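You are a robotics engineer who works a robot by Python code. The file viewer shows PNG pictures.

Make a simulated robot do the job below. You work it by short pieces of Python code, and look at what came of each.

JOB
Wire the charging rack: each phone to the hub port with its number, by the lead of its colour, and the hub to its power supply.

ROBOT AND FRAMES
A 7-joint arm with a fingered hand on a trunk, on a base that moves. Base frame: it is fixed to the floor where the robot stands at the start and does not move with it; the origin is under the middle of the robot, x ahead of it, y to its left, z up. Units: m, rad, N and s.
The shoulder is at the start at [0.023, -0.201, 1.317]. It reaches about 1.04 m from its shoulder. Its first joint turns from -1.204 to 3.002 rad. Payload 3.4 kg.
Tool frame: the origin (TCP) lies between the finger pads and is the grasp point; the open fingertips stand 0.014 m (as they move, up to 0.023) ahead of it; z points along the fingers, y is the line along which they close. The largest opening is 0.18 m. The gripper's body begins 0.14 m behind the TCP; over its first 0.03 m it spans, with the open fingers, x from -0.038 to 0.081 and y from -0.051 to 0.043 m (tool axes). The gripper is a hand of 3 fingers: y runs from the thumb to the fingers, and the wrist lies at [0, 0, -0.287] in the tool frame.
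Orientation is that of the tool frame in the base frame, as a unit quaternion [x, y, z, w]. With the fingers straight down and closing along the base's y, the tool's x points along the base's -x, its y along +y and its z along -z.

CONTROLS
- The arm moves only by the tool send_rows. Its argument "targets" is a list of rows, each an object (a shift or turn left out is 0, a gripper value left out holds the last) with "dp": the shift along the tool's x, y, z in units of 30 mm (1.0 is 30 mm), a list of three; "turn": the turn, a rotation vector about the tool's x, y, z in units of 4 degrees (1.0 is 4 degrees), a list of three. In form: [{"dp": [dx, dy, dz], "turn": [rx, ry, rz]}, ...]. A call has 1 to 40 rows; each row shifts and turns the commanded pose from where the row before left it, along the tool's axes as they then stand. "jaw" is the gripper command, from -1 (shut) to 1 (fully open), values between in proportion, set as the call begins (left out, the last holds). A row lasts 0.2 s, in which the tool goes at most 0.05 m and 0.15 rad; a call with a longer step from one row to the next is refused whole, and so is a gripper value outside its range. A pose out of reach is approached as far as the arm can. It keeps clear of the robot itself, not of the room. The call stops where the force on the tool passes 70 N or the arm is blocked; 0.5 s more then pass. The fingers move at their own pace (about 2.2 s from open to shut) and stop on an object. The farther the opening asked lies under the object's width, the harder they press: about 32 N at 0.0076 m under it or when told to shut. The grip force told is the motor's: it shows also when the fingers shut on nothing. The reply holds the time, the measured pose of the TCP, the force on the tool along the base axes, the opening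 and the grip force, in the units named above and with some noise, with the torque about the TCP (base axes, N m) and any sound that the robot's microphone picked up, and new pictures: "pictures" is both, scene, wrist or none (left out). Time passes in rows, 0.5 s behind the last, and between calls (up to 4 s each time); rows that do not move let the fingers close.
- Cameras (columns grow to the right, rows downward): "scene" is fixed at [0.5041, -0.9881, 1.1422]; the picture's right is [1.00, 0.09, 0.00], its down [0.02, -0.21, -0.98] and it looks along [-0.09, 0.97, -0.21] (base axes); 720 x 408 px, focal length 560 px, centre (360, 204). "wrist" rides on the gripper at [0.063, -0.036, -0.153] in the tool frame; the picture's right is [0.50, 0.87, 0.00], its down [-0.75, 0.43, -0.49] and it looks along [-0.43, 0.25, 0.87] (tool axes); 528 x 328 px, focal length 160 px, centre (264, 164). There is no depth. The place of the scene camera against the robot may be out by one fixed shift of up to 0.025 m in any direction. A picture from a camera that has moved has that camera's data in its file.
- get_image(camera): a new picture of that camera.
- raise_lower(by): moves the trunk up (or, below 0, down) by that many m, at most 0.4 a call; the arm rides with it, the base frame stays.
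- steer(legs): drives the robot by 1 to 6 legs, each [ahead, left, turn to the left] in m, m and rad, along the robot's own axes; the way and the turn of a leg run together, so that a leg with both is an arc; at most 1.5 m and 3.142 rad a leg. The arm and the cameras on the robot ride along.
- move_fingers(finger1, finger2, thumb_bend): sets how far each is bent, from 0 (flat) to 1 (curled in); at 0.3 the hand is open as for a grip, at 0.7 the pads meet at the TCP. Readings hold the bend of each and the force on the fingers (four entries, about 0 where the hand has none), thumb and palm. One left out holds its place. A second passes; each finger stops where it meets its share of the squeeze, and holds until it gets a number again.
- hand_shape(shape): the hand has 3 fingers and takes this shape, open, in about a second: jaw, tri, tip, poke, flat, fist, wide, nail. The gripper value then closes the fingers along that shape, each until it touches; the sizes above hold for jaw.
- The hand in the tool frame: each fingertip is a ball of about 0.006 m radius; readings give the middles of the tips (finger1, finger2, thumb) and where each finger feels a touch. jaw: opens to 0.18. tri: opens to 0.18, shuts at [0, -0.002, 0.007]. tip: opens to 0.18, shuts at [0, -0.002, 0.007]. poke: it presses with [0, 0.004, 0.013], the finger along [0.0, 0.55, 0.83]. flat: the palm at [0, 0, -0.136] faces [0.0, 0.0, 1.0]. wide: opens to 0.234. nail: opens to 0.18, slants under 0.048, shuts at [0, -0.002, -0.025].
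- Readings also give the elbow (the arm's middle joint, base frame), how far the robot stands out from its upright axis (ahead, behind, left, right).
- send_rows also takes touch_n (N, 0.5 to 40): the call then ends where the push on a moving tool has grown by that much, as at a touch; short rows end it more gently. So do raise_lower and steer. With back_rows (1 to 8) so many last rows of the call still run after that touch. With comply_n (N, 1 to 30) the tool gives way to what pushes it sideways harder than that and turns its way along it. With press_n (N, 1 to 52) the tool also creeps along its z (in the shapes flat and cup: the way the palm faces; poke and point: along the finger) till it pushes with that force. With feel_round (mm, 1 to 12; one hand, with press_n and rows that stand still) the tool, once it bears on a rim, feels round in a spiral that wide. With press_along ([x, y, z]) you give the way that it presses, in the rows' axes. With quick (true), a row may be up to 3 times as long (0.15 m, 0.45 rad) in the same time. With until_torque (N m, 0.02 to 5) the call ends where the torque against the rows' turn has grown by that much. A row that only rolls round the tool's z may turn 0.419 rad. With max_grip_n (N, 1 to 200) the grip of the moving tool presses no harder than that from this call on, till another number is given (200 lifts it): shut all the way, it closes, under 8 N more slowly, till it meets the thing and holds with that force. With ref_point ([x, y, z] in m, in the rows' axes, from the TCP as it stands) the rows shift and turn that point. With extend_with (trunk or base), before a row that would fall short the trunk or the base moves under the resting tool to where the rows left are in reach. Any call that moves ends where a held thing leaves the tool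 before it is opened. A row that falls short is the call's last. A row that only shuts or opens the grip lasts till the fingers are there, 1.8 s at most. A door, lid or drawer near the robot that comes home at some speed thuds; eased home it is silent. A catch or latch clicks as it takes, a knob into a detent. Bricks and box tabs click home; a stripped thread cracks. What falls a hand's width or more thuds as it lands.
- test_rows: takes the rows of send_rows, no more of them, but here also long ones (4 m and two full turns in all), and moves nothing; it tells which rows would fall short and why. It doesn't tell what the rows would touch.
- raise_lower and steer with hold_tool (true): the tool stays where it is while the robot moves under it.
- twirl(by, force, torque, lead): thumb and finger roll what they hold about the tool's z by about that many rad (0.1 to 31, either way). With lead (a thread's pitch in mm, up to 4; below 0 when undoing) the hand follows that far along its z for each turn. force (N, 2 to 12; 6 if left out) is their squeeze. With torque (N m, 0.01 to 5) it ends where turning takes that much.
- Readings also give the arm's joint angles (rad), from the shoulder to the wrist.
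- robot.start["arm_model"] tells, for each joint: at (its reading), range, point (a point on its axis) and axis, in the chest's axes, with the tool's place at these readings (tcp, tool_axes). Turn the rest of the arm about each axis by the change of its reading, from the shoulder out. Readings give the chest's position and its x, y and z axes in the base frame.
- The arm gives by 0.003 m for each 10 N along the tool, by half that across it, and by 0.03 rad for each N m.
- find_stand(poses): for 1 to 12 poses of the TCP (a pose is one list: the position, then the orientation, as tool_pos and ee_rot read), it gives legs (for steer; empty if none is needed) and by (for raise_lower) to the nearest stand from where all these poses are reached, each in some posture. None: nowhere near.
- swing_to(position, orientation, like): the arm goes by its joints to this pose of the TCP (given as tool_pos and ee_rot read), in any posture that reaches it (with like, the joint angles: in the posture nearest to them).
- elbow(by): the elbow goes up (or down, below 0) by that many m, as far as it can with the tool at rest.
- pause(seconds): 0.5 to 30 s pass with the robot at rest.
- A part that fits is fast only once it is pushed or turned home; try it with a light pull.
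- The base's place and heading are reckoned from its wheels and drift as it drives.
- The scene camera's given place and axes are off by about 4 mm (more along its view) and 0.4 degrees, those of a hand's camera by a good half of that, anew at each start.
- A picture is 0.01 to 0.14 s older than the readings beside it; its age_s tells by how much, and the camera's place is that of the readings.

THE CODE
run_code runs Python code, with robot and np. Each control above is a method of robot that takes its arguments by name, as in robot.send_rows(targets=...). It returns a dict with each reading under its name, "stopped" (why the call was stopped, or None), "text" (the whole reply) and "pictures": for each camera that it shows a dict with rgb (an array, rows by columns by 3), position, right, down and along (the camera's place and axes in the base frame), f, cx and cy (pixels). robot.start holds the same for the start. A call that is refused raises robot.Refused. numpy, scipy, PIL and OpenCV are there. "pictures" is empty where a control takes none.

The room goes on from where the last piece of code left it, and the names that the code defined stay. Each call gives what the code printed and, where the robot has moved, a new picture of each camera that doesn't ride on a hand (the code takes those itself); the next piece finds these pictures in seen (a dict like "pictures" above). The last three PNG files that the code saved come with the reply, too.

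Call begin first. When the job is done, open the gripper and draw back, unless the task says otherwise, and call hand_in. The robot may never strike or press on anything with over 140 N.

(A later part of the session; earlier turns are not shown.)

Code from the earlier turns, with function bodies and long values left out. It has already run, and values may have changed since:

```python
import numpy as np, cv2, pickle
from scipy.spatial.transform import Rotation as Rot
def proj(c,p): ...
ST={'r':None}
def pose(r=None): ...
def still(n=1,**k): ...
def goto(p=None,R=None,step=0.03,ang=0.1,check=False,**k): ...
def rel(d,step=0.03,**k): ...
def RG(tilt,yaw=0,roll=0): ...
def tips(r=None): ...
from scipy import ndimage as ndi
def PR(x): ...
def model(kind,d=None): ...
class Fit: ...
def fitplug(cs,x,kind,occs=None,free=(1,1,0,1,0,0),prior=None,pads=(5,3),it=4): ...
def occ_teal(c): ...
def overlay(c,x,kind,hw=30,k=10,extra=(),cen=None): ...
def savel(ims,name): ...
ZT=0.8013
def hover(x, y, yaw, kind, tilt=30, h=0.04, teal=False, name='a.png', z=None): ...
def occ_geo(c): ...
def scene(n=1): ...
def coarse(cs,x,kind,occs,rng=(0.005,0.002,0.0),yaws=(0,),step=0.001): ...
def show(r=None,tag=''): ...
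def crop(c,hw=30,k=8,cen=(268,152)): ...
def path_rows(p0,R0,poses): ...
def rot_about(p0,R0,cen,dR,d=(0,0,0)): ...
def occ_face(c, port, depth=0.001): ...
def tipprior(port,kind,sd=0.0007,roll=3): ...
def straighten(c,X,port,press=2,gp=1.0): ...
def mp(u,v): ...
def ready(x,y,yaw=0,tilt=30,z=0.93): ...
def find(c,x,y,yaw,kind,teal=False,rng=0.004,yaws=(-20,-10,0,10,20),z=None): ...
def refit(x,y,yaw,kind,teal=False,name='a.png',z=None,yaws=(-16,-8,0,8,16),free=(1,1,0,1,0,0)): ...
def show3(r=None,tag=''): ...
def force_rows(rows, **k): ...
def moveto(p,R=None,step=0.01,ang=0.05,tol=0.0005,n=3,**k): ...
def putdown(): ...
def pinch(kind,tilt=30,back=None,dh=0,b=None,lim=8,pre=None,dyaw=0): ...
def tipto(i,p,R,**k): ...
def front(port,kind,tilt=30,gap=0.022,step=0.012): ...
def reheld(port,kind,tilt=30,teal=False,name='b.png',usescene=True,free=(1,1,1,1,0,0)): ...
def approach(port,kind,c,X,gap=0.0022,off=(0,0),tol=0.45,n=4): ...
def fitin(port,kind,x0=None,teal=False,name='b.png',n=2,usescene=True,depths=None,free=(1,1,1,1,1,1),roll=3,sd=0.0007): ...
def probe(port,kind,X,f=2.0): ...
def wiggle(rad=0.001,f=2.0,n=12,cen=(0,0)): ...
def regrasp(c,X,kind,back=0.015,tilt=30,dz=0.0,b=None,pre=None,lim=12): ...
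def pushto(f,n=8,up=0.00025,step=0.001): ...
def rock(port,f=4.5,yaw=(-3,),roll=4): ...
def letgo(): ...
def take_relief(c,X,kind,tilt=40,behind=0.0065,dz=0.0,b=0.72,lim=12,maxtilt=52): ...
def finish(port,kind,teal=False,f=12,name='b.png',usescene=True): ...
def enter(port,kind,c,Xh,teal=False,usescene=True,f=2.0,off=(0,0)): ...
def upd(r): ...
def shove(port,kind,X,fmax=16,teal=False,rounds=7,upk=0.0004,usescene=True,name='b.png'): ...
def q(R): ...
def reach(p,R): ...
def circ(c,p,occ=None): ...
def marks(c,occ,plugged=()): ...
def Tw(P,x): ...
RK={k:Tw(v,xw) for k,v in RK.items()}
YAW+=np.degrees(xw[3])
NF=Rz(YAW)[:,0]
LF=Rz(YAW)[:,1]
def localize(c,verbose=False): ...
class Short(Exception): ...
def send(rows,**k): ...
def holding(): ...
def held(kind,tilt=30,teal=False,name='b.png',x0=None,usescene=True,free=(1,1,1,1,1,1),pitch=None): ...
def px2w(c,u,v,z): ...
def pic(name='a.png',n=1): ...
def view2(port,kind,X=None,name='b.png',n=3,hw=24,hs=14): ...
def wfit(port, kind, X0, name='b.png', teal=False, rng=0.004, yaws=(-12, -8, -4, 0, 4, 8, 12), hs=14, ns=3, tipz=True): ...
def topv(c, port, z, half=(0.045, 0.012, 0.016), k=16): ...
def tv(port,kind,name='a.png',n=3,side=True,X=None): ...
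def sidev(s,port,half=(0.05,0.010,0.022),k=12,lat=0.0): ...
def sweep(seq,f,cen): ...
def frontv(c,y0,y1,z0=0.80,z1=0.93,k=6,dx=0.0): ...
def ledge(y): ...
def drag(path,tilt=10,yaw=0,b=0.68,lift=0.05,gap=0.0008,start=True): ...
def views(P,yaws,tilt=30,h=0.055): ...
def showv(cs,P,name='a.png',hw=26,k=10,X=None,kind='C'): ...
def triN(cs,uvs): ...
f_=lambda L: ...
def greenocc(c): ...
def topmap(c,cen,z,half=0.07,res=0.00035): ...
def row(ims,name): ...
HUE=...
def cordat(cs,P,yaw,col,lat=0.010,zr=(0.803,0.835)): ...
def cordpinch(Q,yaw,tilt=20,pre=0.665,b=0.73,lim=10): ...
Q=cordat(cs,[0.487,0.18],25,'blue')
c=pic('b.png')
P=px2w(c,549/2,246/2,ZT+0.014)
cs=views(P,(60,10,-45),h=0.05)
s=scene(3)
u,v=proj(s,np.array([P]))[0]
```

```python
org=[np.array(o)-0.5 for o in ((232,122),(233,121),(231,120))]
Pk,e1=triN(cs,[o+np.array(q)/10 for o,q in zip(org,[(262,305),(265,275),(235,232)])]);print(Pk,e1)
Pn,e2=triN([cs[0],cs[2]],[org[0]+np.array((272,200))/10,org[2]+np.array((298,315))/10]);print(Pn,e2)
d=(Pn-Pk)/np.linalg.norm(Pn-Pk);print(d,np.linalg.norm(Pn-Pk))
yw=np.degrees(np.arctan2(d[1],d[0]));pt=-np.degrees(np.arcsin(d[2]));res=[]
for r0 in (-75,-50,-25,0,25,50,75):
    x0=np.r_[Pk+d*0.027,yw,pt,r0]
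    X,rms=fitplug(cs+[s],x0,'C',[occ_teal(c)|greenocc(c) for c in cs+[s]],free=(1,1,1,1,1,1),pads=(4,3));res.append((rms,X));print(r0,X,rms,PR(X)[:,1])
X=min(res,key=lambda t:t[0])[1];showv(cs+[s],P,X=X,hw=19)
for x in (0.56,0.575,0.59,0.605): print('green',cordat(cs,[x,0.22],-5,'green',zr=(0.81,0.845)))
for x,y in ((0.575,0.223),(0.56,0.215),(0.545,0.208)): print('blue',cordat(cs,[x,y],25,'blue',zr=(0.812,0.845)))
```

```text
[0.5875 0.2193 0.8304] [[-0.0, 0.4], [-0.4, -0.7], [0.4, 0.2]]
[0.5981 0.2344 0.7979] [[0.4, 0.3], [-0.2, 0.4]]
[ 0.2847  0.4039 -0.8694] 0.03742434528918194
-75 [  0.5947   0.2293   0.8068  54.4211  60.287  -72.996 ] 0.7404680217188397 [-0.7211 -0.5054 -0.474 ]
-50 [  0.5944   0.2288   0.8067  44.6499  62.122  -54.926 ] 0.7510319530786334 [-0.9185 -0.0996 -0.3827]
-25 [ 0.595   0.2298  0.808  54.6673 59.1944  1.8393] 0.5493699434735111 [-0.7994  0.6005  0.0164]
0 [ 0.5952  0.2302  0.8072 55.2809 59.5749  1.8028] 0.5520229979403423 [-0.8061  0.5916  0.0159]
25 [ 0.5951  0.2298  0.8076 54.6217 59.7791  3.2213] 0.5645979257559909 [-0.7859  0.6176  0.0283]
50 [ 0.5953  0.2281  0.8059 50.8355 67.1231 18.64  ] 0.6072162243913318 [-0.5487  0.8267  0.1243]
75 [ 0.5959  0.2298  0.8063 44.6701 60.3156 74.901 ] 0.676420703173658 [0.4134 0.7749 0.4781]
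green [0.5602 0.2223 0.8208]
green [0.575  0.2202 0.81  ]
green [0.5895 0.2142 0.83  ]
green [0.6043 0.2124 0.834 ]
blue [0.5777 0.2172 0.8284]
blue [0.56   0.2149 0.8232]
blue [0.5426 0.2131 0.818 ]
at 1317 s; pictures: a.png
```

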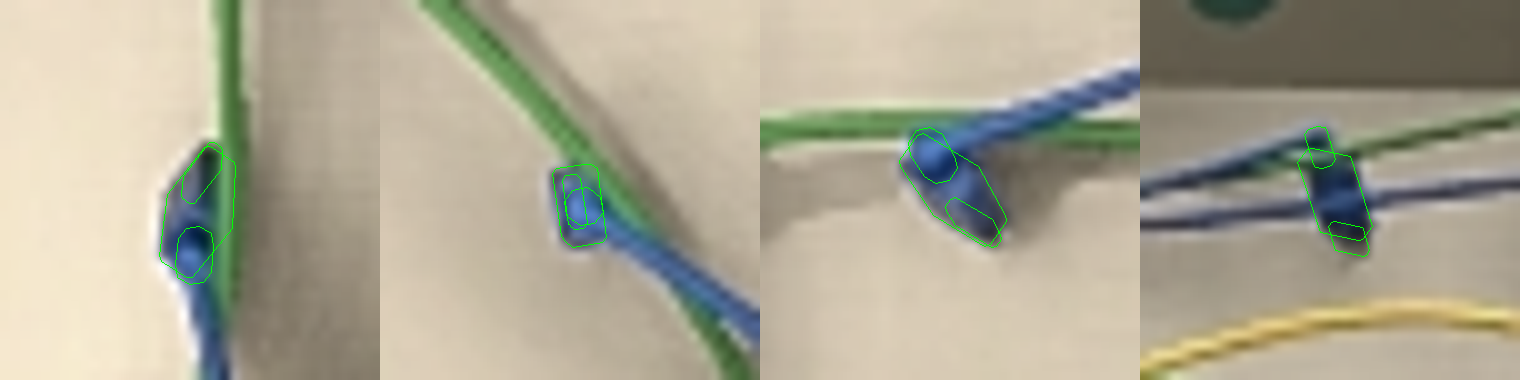

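```python
Q=cordat(cs,[0.543,0.213],6,'blue',lat=0.005,zr=(0.812,0.845));print(Q)
cordpinch(Q-[0,0,0.001],6,tilt=35,pre=0.675,b=0.73,lim=10)
c=pic()
```

```text
[0.543  0.2131 0.818 ]
cord F [0.08, 0.1, 0.33] ff [0.0, 0.0] tips [ 6.9  1.   4.6 -5.5  0.4  5.2] mid 543.9 211.8 h17.7 tch [nan nan nan nan nan nan]
at 1326 s; pictures: scene, a.png
```

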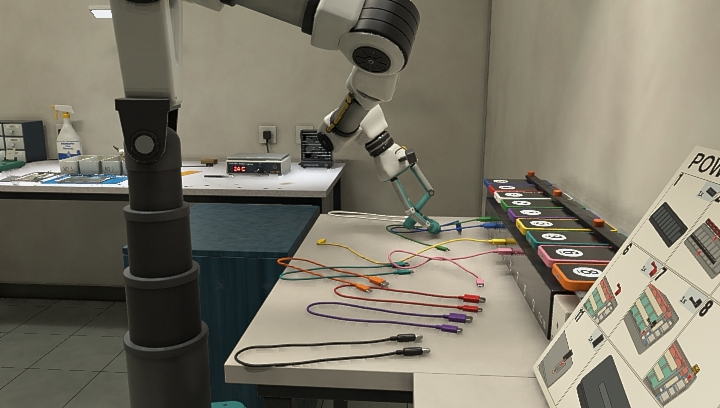

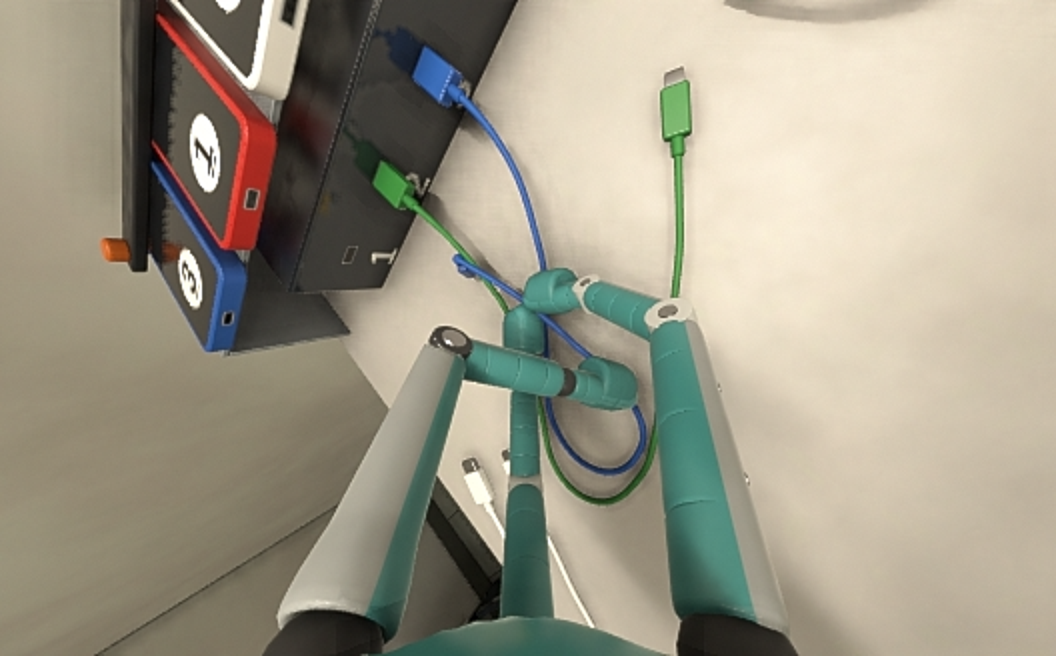

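```python
rel([0,0,0.035],step=0.007);show(wait());c=pic()
s=scene(3);u,v=proj(s,np.array([c['p']]))[0];savel([crop(s,40,10,(int(u),int(v)))],'b.png')
```

```text
F [-0.24, 0.26, -0.07] ff [0.1, 0.0] tips [ 6.3 -0.4  4.8 -5.5  0.4  5.2] mid 544.9 209.7 h52.9 tch [nan nan nan nan nan nan]
at 1328 s; pictures: scene, a.png, b.png
```

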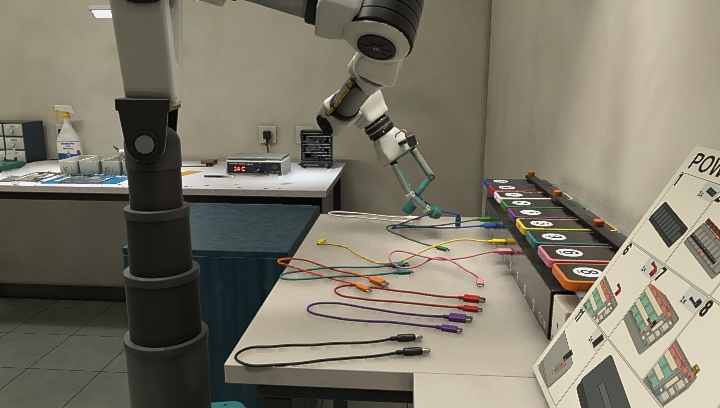

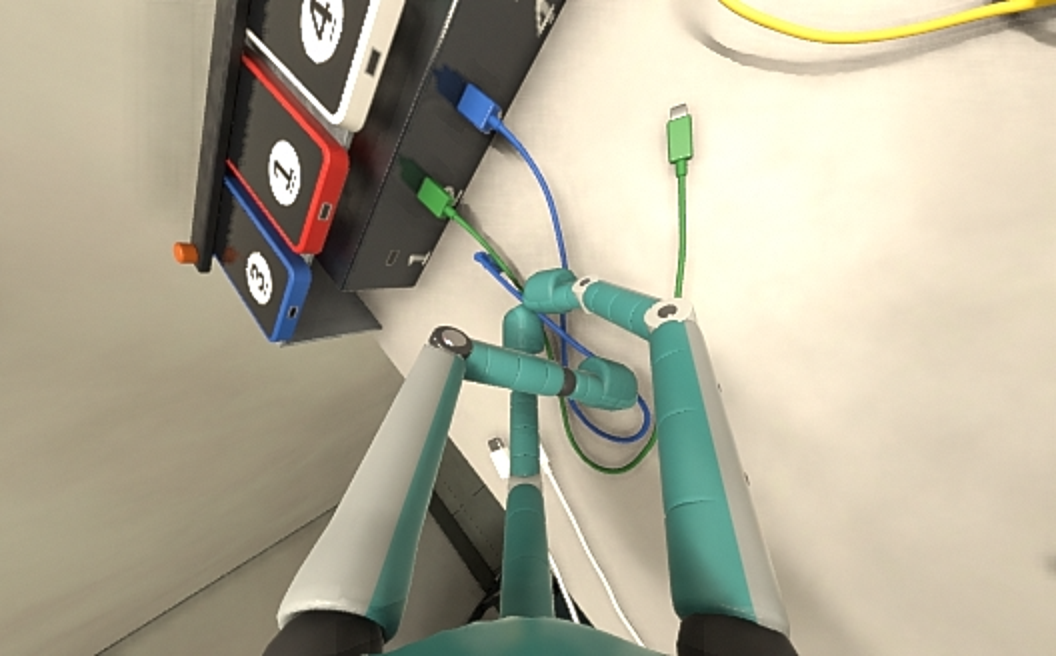

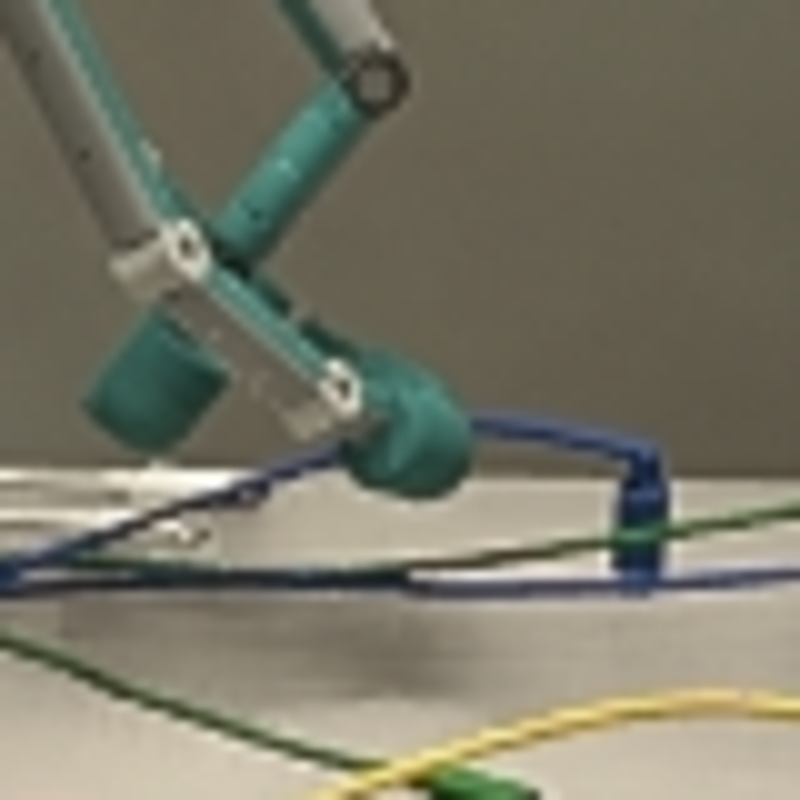

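```python
rel([0,0,0.015],step=0.007)
p,R=pose();goto(p+[0.022,0.062,0],RG(35,22),step=0.007,ang=0.04);wait()
rel([0,0,-0.024],step=0.005);rel([-0.012,-0.004,-0.016],step=0.004);rel([-0.016,-0.006,-0.016],step=0.004);show(wait())
c=pic('a.png')
fing(0.66);rel([0,0,0.03],step=0.01);fing(0.6);still(1);c=pic('b.png')
```

```text
F [0.16, -0.19, 0.14] ff [0.1, 0.0] tips [ 6.3 -0.4  4.8 -5.5  0.4  5.2] mid 539.1 264.8 h12.9 tch [nan nan nan nan nan nan]
at 1341 s; pictures: scene, a.png, b.png
```

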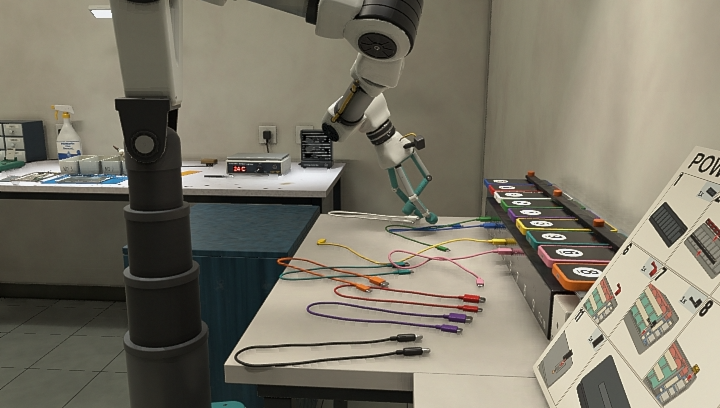

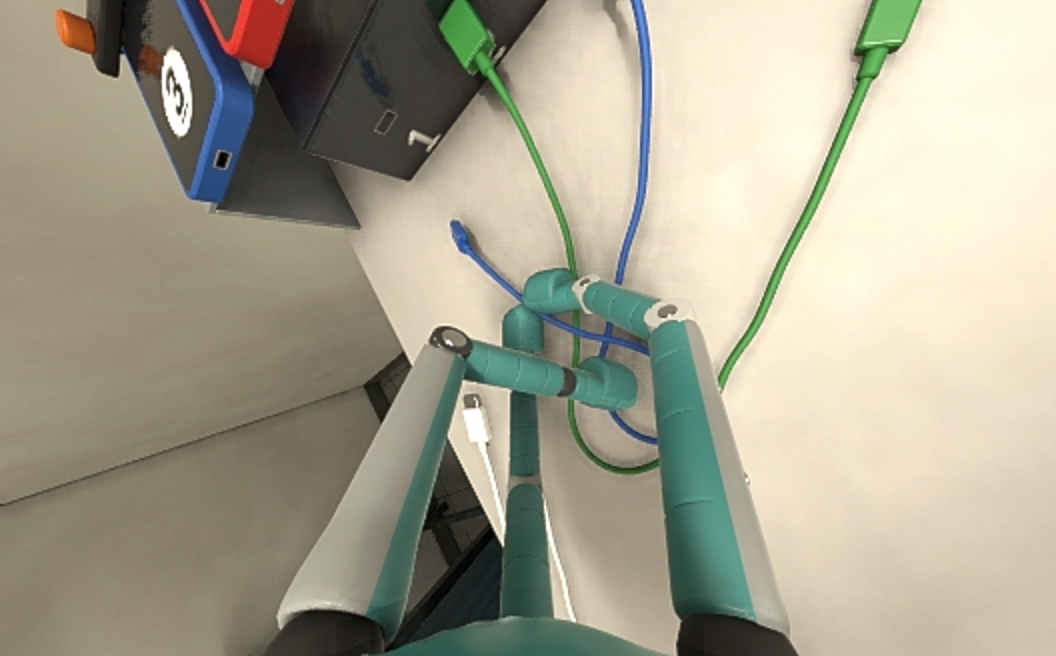

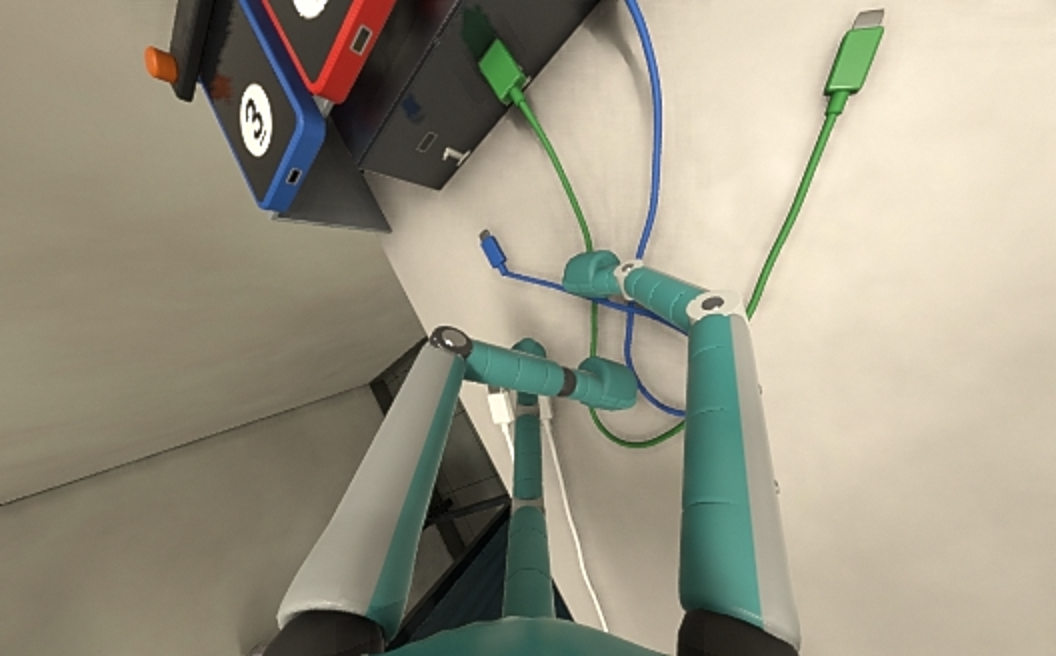

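```python
P=px2w(c,493/2,252/2,ZT+0.004);Q=px2w(c,505/2,272/2,ZT+0.003);yw=np.degrees(np.arctan2(*(P-Q)[1::-1]));print(P,yw)
X=hover(P[0],P[1],yw,'C')
pinch('C',lim=7,back=0.012);holding()
rel([0,0,0.012],step=0.004);show(wait())
rel([0,0,0.025],step=0.008)
front('p1','C',gap=0.010,step=0.008)
c=tv('p1','C','b.png')
```

```text
[0.5915 0.2889 0.8053] 0.7289065671126436
plug [0.6027 0.2895 0.8042 0.2443 0.     0.    ] rms 0.35 mid [0.5926 0.2895 0.8042] joints [1.349, 0.056, -1.967, 1.487, 0.817, -1.302, -1.192]
err [ 0.2 -0.2 -0.1]
pre F [0.36, -0.22, 0.24] ff [0.1, 0.0] tips [ 12.5   7.6   7.5 -12.9   8.4   6.4] mid 588.0 289.4 h8.8 tch [nan nan nan nan nan nan]  
closed F [0.47, 0.34, 0.62] ff [4.1, 4.4] tips [ 7.6  3.8  7.9 -8.8  4.1  8.4] mid 592.1 289.8 h10.1 tch [-0.  1. -7.  1. -3. -7.]  
 F [0.12, -0.09, 0.11] ff [4.2, 4.4] tips [ 7.6  3.8  7.9 -8.   5.1  8.7] mid 591.7 289.9 h21.8 tch [ 1.  1. -8.  1. -2. -7.]  
front F [-0.32, -0.07, 0.27] ff [4.2, 4.3] tips [ 7.6  3.8  7.9 -8.   5.1  8.7] mid 633.5 271.4 h47.5 tch [ 1.  2. -8.  1. -2. -7.]
at 1353 s; pictures: scene, a.png, b.png
```

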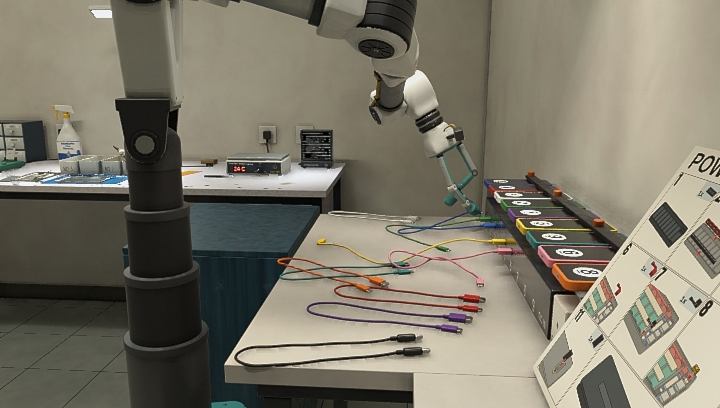

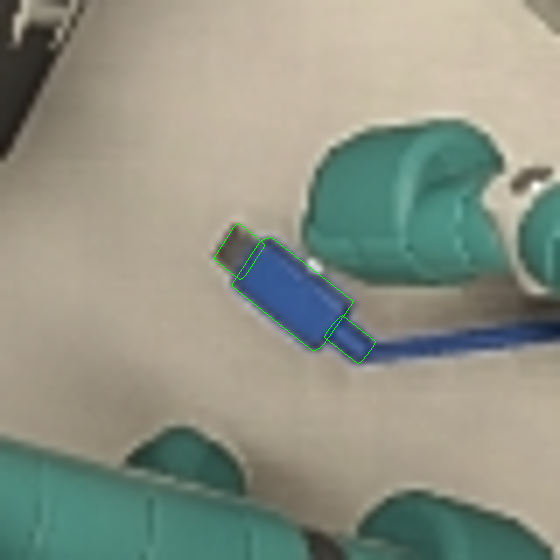

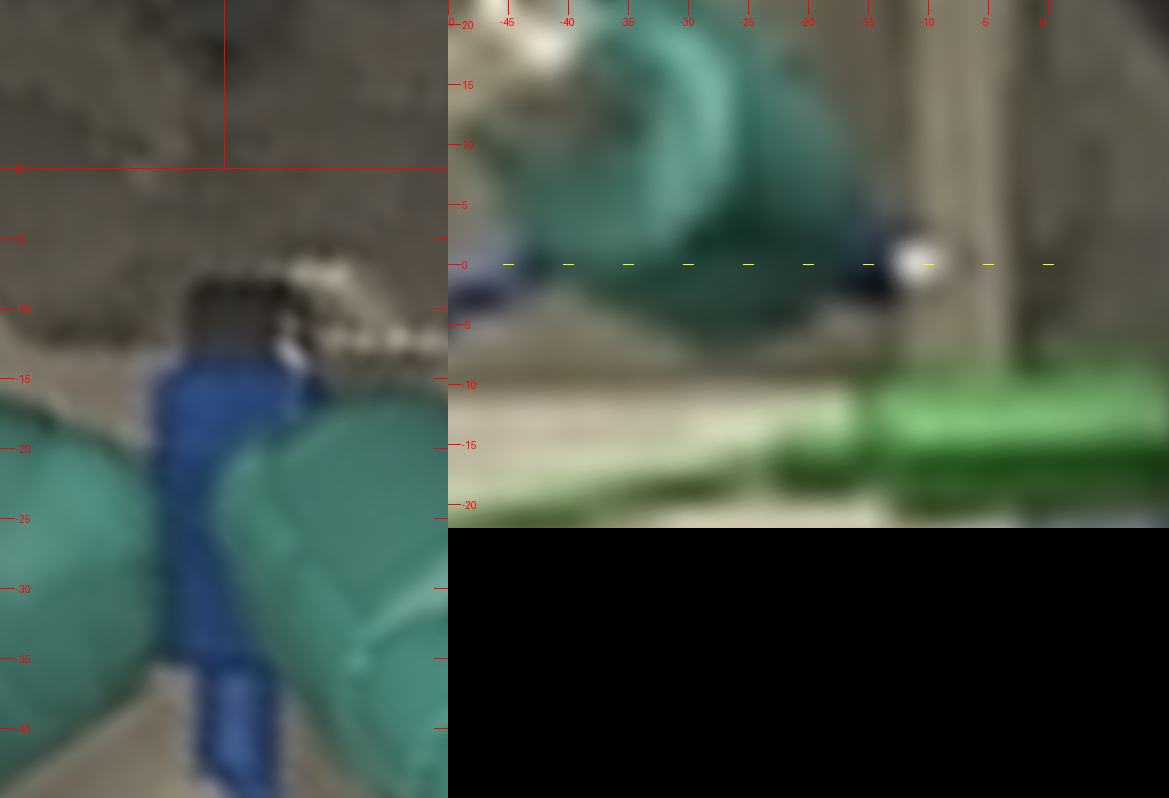

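```python
rel(NF*0.005+LF*0.0004+[0,0,0.0003],step=0.002);wait()
rel(NF*0.011,step=0.0006,touch_n=1.2);show(wait(),'in')
c=tv('p1','C','b.png')
```

```text
in F [-0.63, -0.28, -0.45] ff [4.3, 4.3] tips [ 7.4  4.7  8.4 -8.   5.1  8.7] mid 647.6 272.6 h47.8 tch [ 1.  2. -7.  1. -2. -7.]
at 1359 s; pictures: scene, b.png
```

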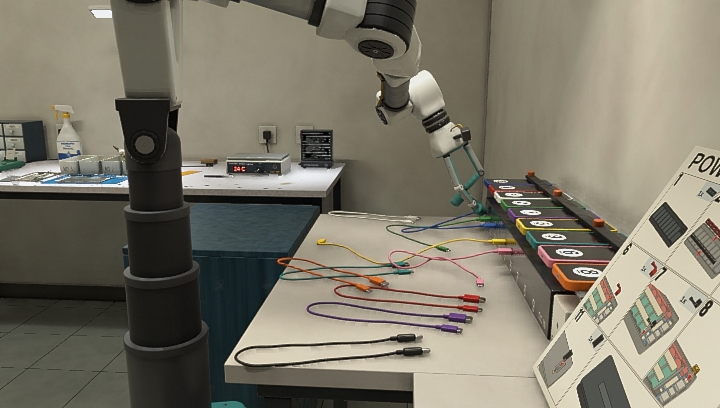

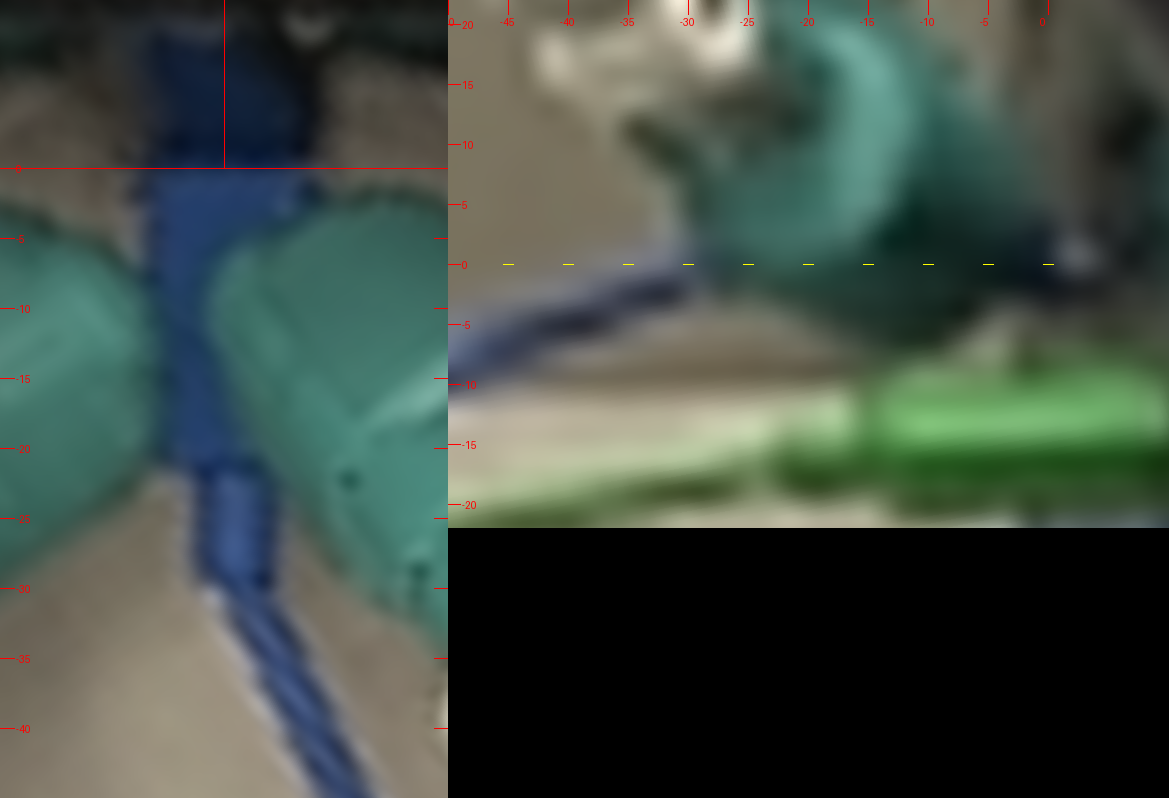

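```python
fing(0.645);rel([-0.008,0,0.012],step=0.004);rel([-0.01,0,0.012],step=0.006);fing(0.6);still(1)
c=tv('p1','C','a.png')
x0=np.r_[RK['p1']-NF*0.001-[0,0,0.002],YAW,-20,0]
def fithang(port,kind,teal=False,name='b.png',usescene=True,pitches=(-32,-26,-20,-14,-8),yaws=(-24,-16,-8,0,8,16,24),outs=(0,0.0015,0.003)):
    s=scene(3);c=localize(look(3));M=model(kind)
    cs=[c,s] if usescene else [c];occs=[(occ_geo(c) if teal else occ_teal(c))|occ_face(c,port,0.0),(occ_geo_s(s,c) if teal else occ_teal(s))|occ_face(s,port,0.0)][:len(cs)]
    mk=lambda o,a,p:np.r_[RK[port]-[0,0,0.001]-PR([0,0,0,a,p,0])[:,0]*(o+0.001),a,p,0]
    Fs=[Fit(cc,mk(0.001,YAW,-18),kind,o,9) for cc,o in zip(cs,occs)]
    sc_=sorted([(sum(np.minimum(F.res(mk(o,a,p),M)**2,16).sum() for F in Fs),o,a,p) for o in outs for a in yaws for p in pitches])
    X,rms=fitplug(cs,mk(*sc_[0][1:]),kind,occs,free=(1,1,1,1,1,1),prior=tipprior(port,kind,0.002,6),pads=(4,3));print('hang',X,'rms %.2f'%rms,sc_[0])
    savel([overlay(c,X,kind,hw=26,k=11),overlay(s,X,kind,hw=18,k=16)],name);return c,X
c,X=fithang('p1','C')
```

```text
hang [  0.6563   0.271    0.8379  21.8709 -34.5741   3.5336] rms 0.63 (np.float64(2573.3587419756323), 0.003, 24, -32)
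at 1364 s; pictures: scene, a.png, b.png
```

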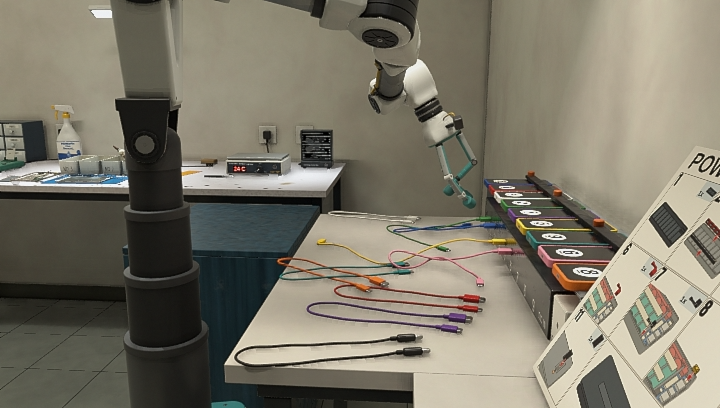

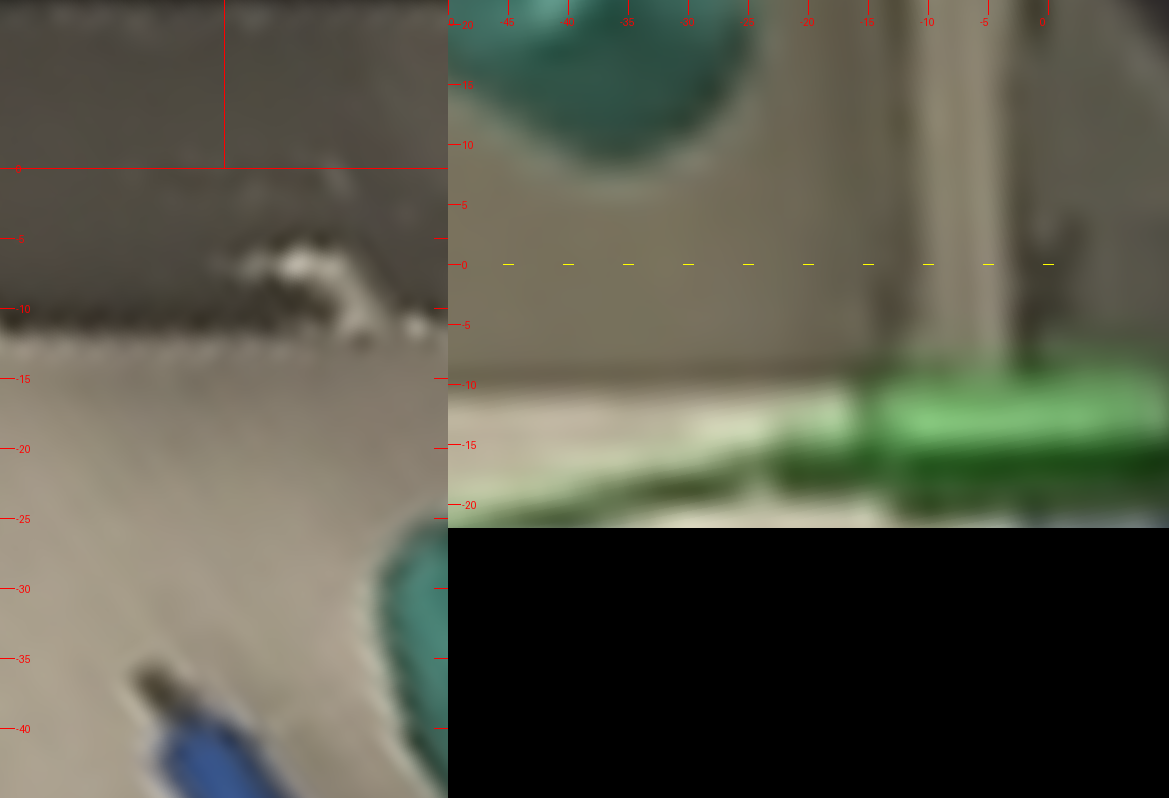

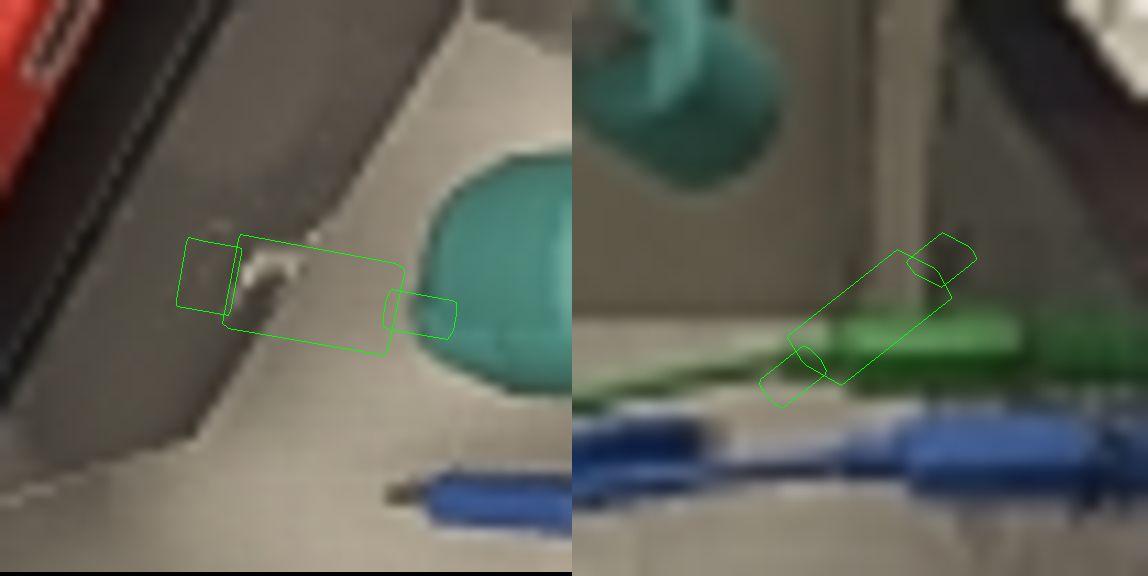

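```python
P=np.array([0.612,0.285,0.807])
cs=views(P,(20,-30),h=0.045)
row([topmap(c,P,0.808,half=0.04,res=0.00015) for c in cs],'a.png')
```

```text
at 1369 s; pictures: scene, a.png
```

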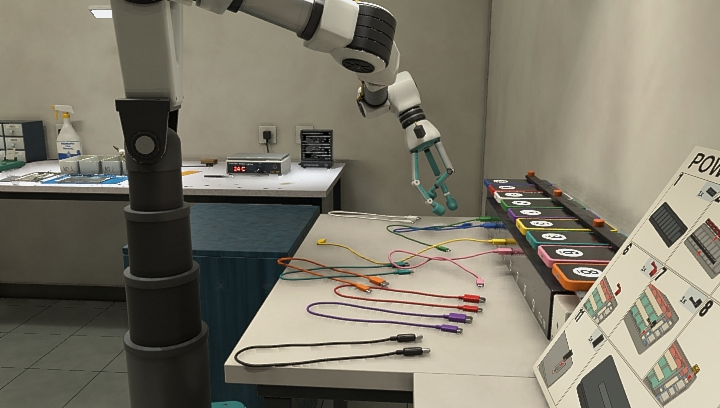

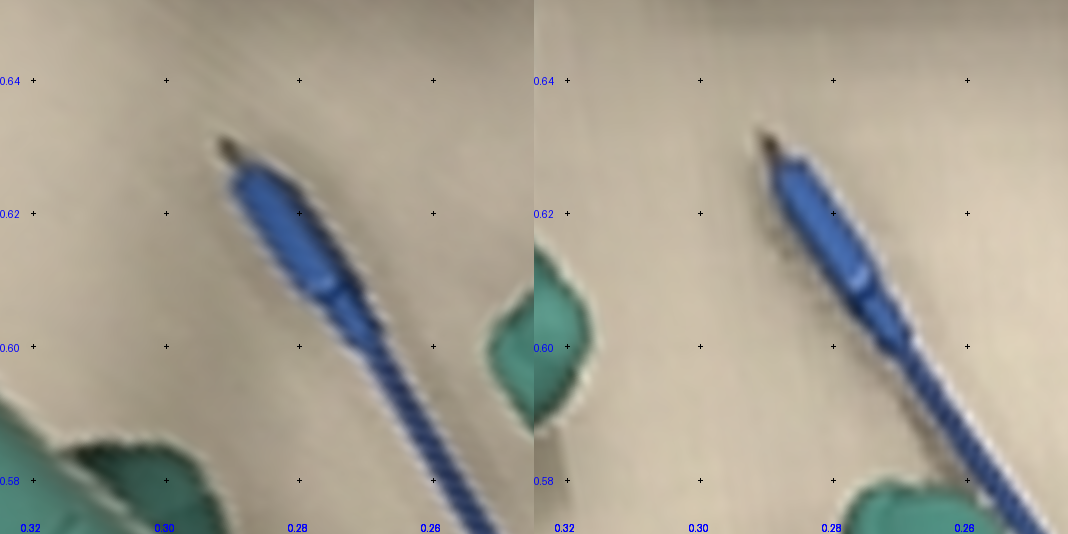

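```python
Q=np.array([0.615,0.279,ZT+0.0088])
cordpinch(Q,34,tilt=34,pre=0.662,b=0.715,lim=8)
rel([0,0,0.018],step=0.005);show(wait());c=pic('a.png')
p,R=pose();goto(p+[-0.06,0.028,0],RG(25,25),step=0.008,ang=0.04)
p,R=pose();mid=tips()[:2].mean(0);ax=np.array([np.cos(np.radians(25)),np.sin(np.radians(25)),0])
p1,R1=rot_about(p,R,mid,Rot.from_rotvec(ax*np.radians(30)).as_matrix());goto(p1,R1,step=0.008,ang=0.06)
rel([0,0,-0.02],step=0.002,touch_n=1.2);show(wait());fing(0.64);rel([0,0,0.035],step=0.01);fing(0.6)
goto(pose()[0],RG(30,25),ang=0.08);still(1);c=pic('b.png')
```

```text
cord F [-0.19, 0.13, 0.11] ff [0.2, 0.2] tips [ 9.8  3.4  6.6 -8.6  3.4  8.5] mid 615.9 278.1 h7.3 tch [nan nan nan nan nan nan]  
 F [-0.05, 0.06, -0.42] ff [0.2, 0.3] tips [ 9.8  3.4  6.6 -8.6  3.4  8.5] mid 615.3 276.1 h25.3 tch [nan nan nan nan nan nan]  
 F [-0.29, 0.4, 0.72] ff [2.0, 1.4] tips [ 9.3 -3.4 10.  -6.4 -1.2 10.9] mid 560.7 307.3 h8.5 tch [-4. -3. -1.  3. -4. -2.]
at 1394 s; pictures: scene, a.png, b.png
```

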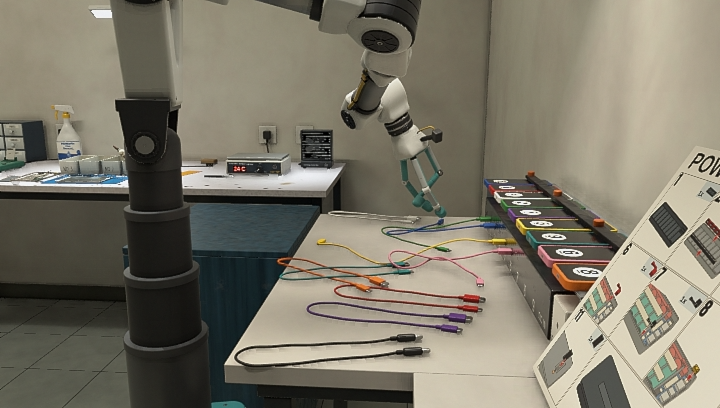

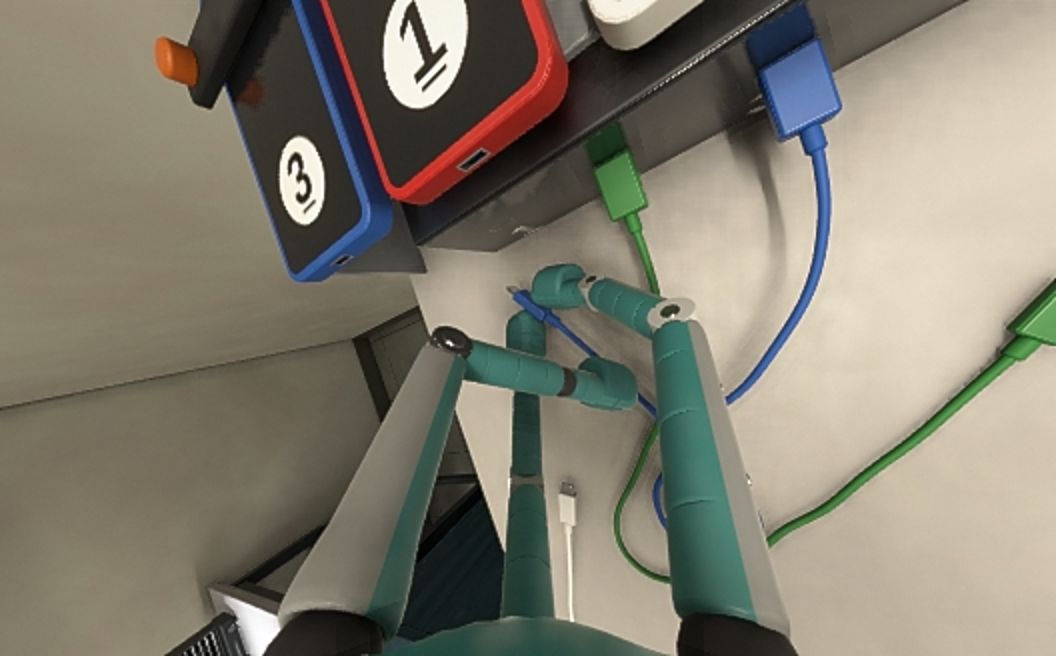

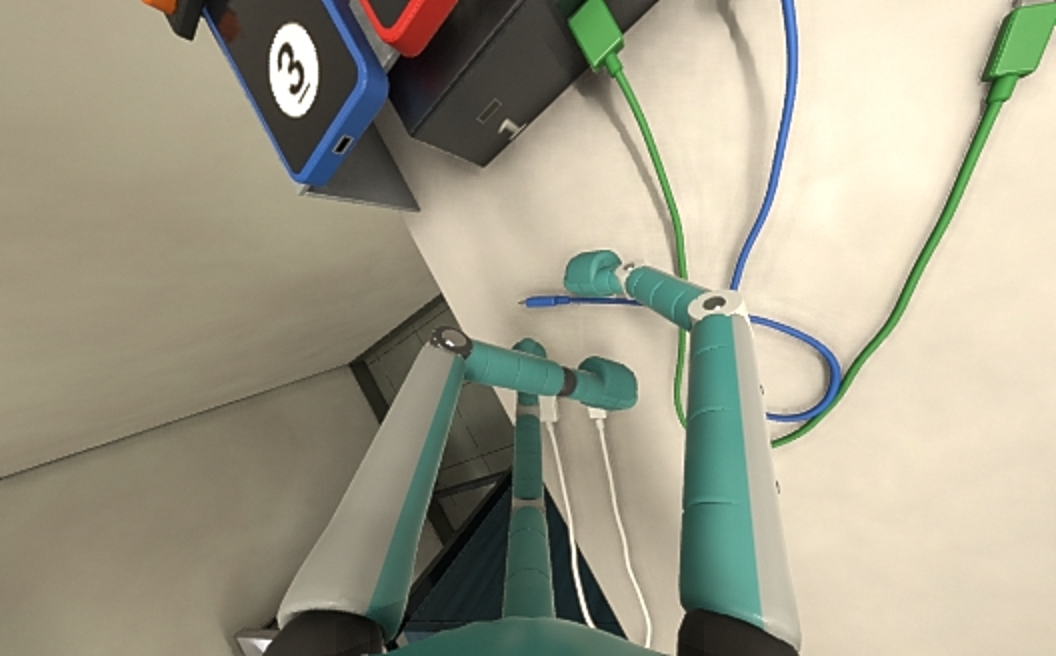

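```python
P=px2w(c,542/2,301/2,ZT+0.008);Q=px2w(c,600/2,302/2,ZT+0.006);yw=np.degrees(np.arctan2(*(P-Q)[1::-1]));print(P,yw)
goto(np.r_[P[:2]-0.01*np.array([np.cos(np.radians(yw)),np.sin(np.radians(yw))]),0.85],RG(25,yw),ang=0.08);still(1)
c2=look(2)
x0=np.r_[P[:2]+0.01*np.array([np.cos(np.radians(yw)),np.sin(np.radians(yw))]),ZT+0.0056,yw,0,90]
x0=coarse([c,c2],x0,'C',[occ_teal(c),occ_teal(c2)],rng=(0.004,0,0.004),yaws=(-8,0,8))
X,rms=fitplug([c,c2],x0,'C',[occ_teal(c),occ_teal(c2)],free=(1,1,1,1,1,1),pads=(4,3));print(X,rms)
savel([overlay(c,X,'C',hw=24,k=12),overlay(c2,X,'C',hw=24,k=12)],'a.png')
```

```text
[0.5588 0.3106 0.8093] 61.286651130774125
[ 0.5633  0.3199  0.8071 65.5902  7.424  89.6881] 0.47046724037697724
at 1397 s; pictures: scene, a.png
```

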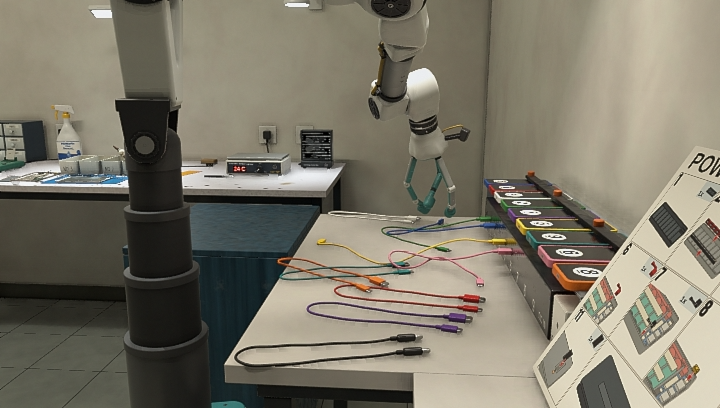

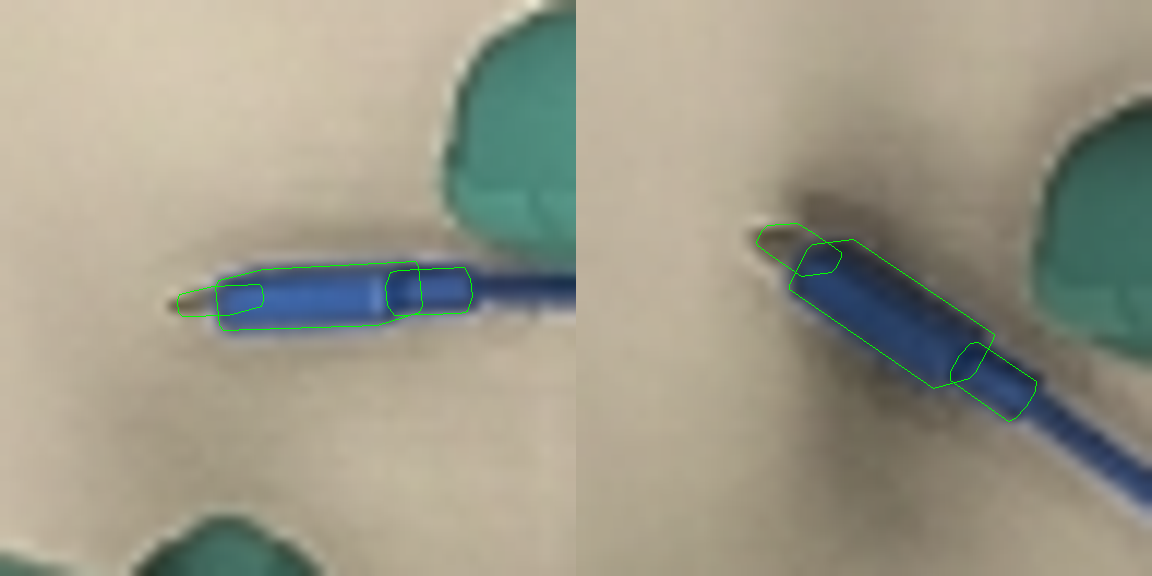

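```python
yw=X[3];d=np.array([np.cos(np.radians(yw)),np.sin(np.radians(yw)),0]);l=np.array([-d[1],d[0],0]);mid=X[:3]-d*0.008
R=RG(20,yw);goto(pose()[0],R);fing(0.58);t=np.array(ST['r']['fingertips']);print(t)
p0=np.r_[(mid-l*0.014)[:2],ZT+0.0155]-R@t[0]
goto(p0+[0,0,0.02],R,step=0.01);goto(p0,R,step=0.005);show(wait())
rel(l*0.018,step=0.003);show(wait())
rel([0,0,0.03],step=0.01);fing(0.6);still(1);c=pic()
```

```text
[[ 0.0309  0.018   0.0062]
 [-0.0313  0.0182  0.0072]
 [ 0.0001  0.0538 -0.0377]]
 F [0.31, 0.26, 0.43] ff [0.0, 0.0] tips [ 30.9  18.    6.2 -31.3  18.2   7.2] mid 544.5 320.4 h13.8 tch [nan nan nan nan nan nan]  
 F [-0.15, -0.36, -0.07] ff [0.0, 0.2] tips [ 31.   16.5   7.4 -30.9  16.6   6.8] mid 528.8 329.8 h14.6 tch [nan nan nan nan nan nan]
at 1406 s; pictures: scene, a.png
```

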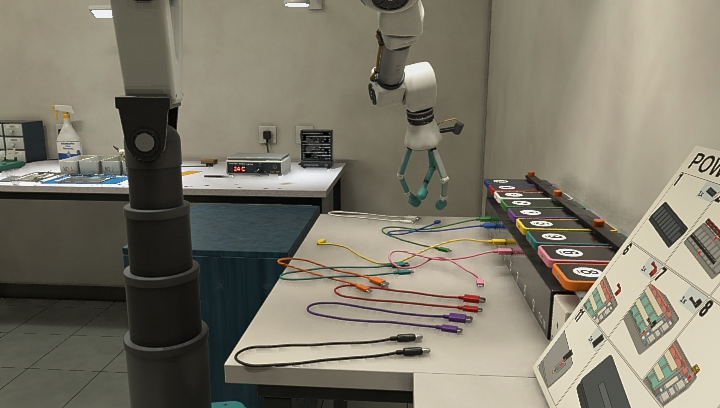

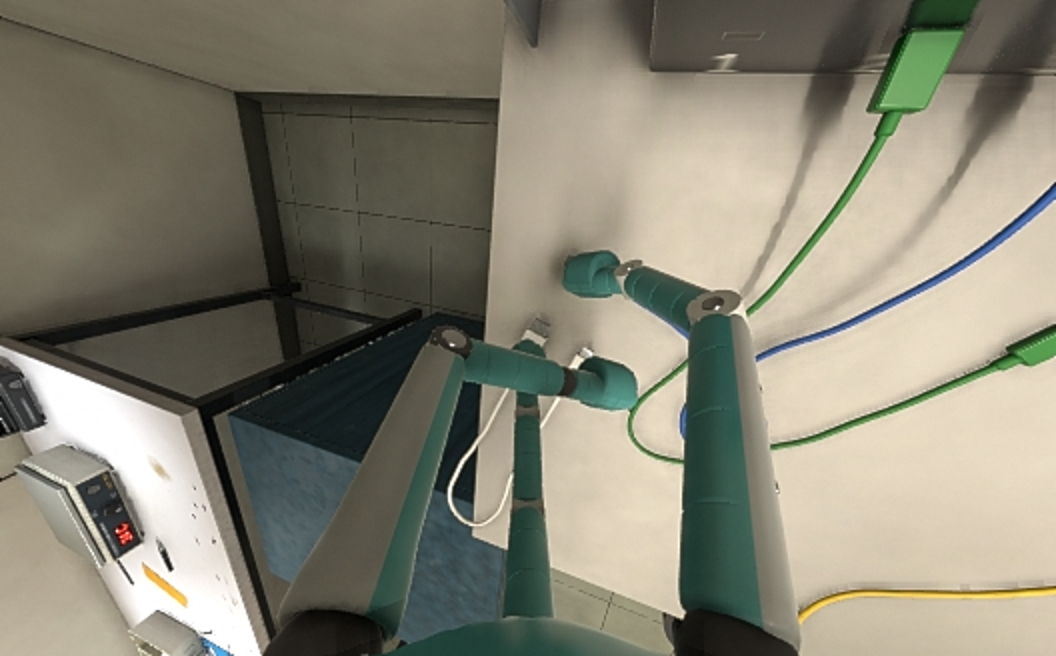

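```python
X=hover(0.555,0.313,66,'C')
rel([0,0,0.03],step=0.01)
for tb in (0.5,0.55,0.6):
    fing(0.6 if tb==0.5 else 0.655,tb);still(1);print(tb,ST['r']['bend'],np.array(ST['r']['fingertips']).round(4).tolist())
c=pic('b.png');s=scene(3);u,v=proj(s,np.array([c['p']]))[0];savel([crop(s,40,10,(int(u),int(v)-10))],'m.png')
```

```text
plug [ 0.5541  0.3272  0.8042 68.7504  0.      0.    ] rms 0.43 mid [0.5504 0.3178 0.8042] joints [1.475, 0.264, -2.121, 1.653, 0.909, -0.621, -2.225]
0.5 [0.6, 0.6, 0.81] [[0.0248, 0.0138, 0.0069], [-0.0253, 0.0143, 0.0074], [-0.0007, 0.013, -0.0025]]
0.55 [0.65, 0.65, 0.59] [[0.0165, 0.0091, 0.0072], [-0.0161, 0.0087, 0.0061], [0.0001, -0.0319, 0.0079]]
0.6 [0.65, 0.65, 0.6] [[0.0165, 0.0091, 0.0072], [-0.0161, 0.0087, 0.0061], [-0.0004, -0.0291, 0.0079]]
at 1415 s; pictures: scene, a.png, b.png, m.png
```

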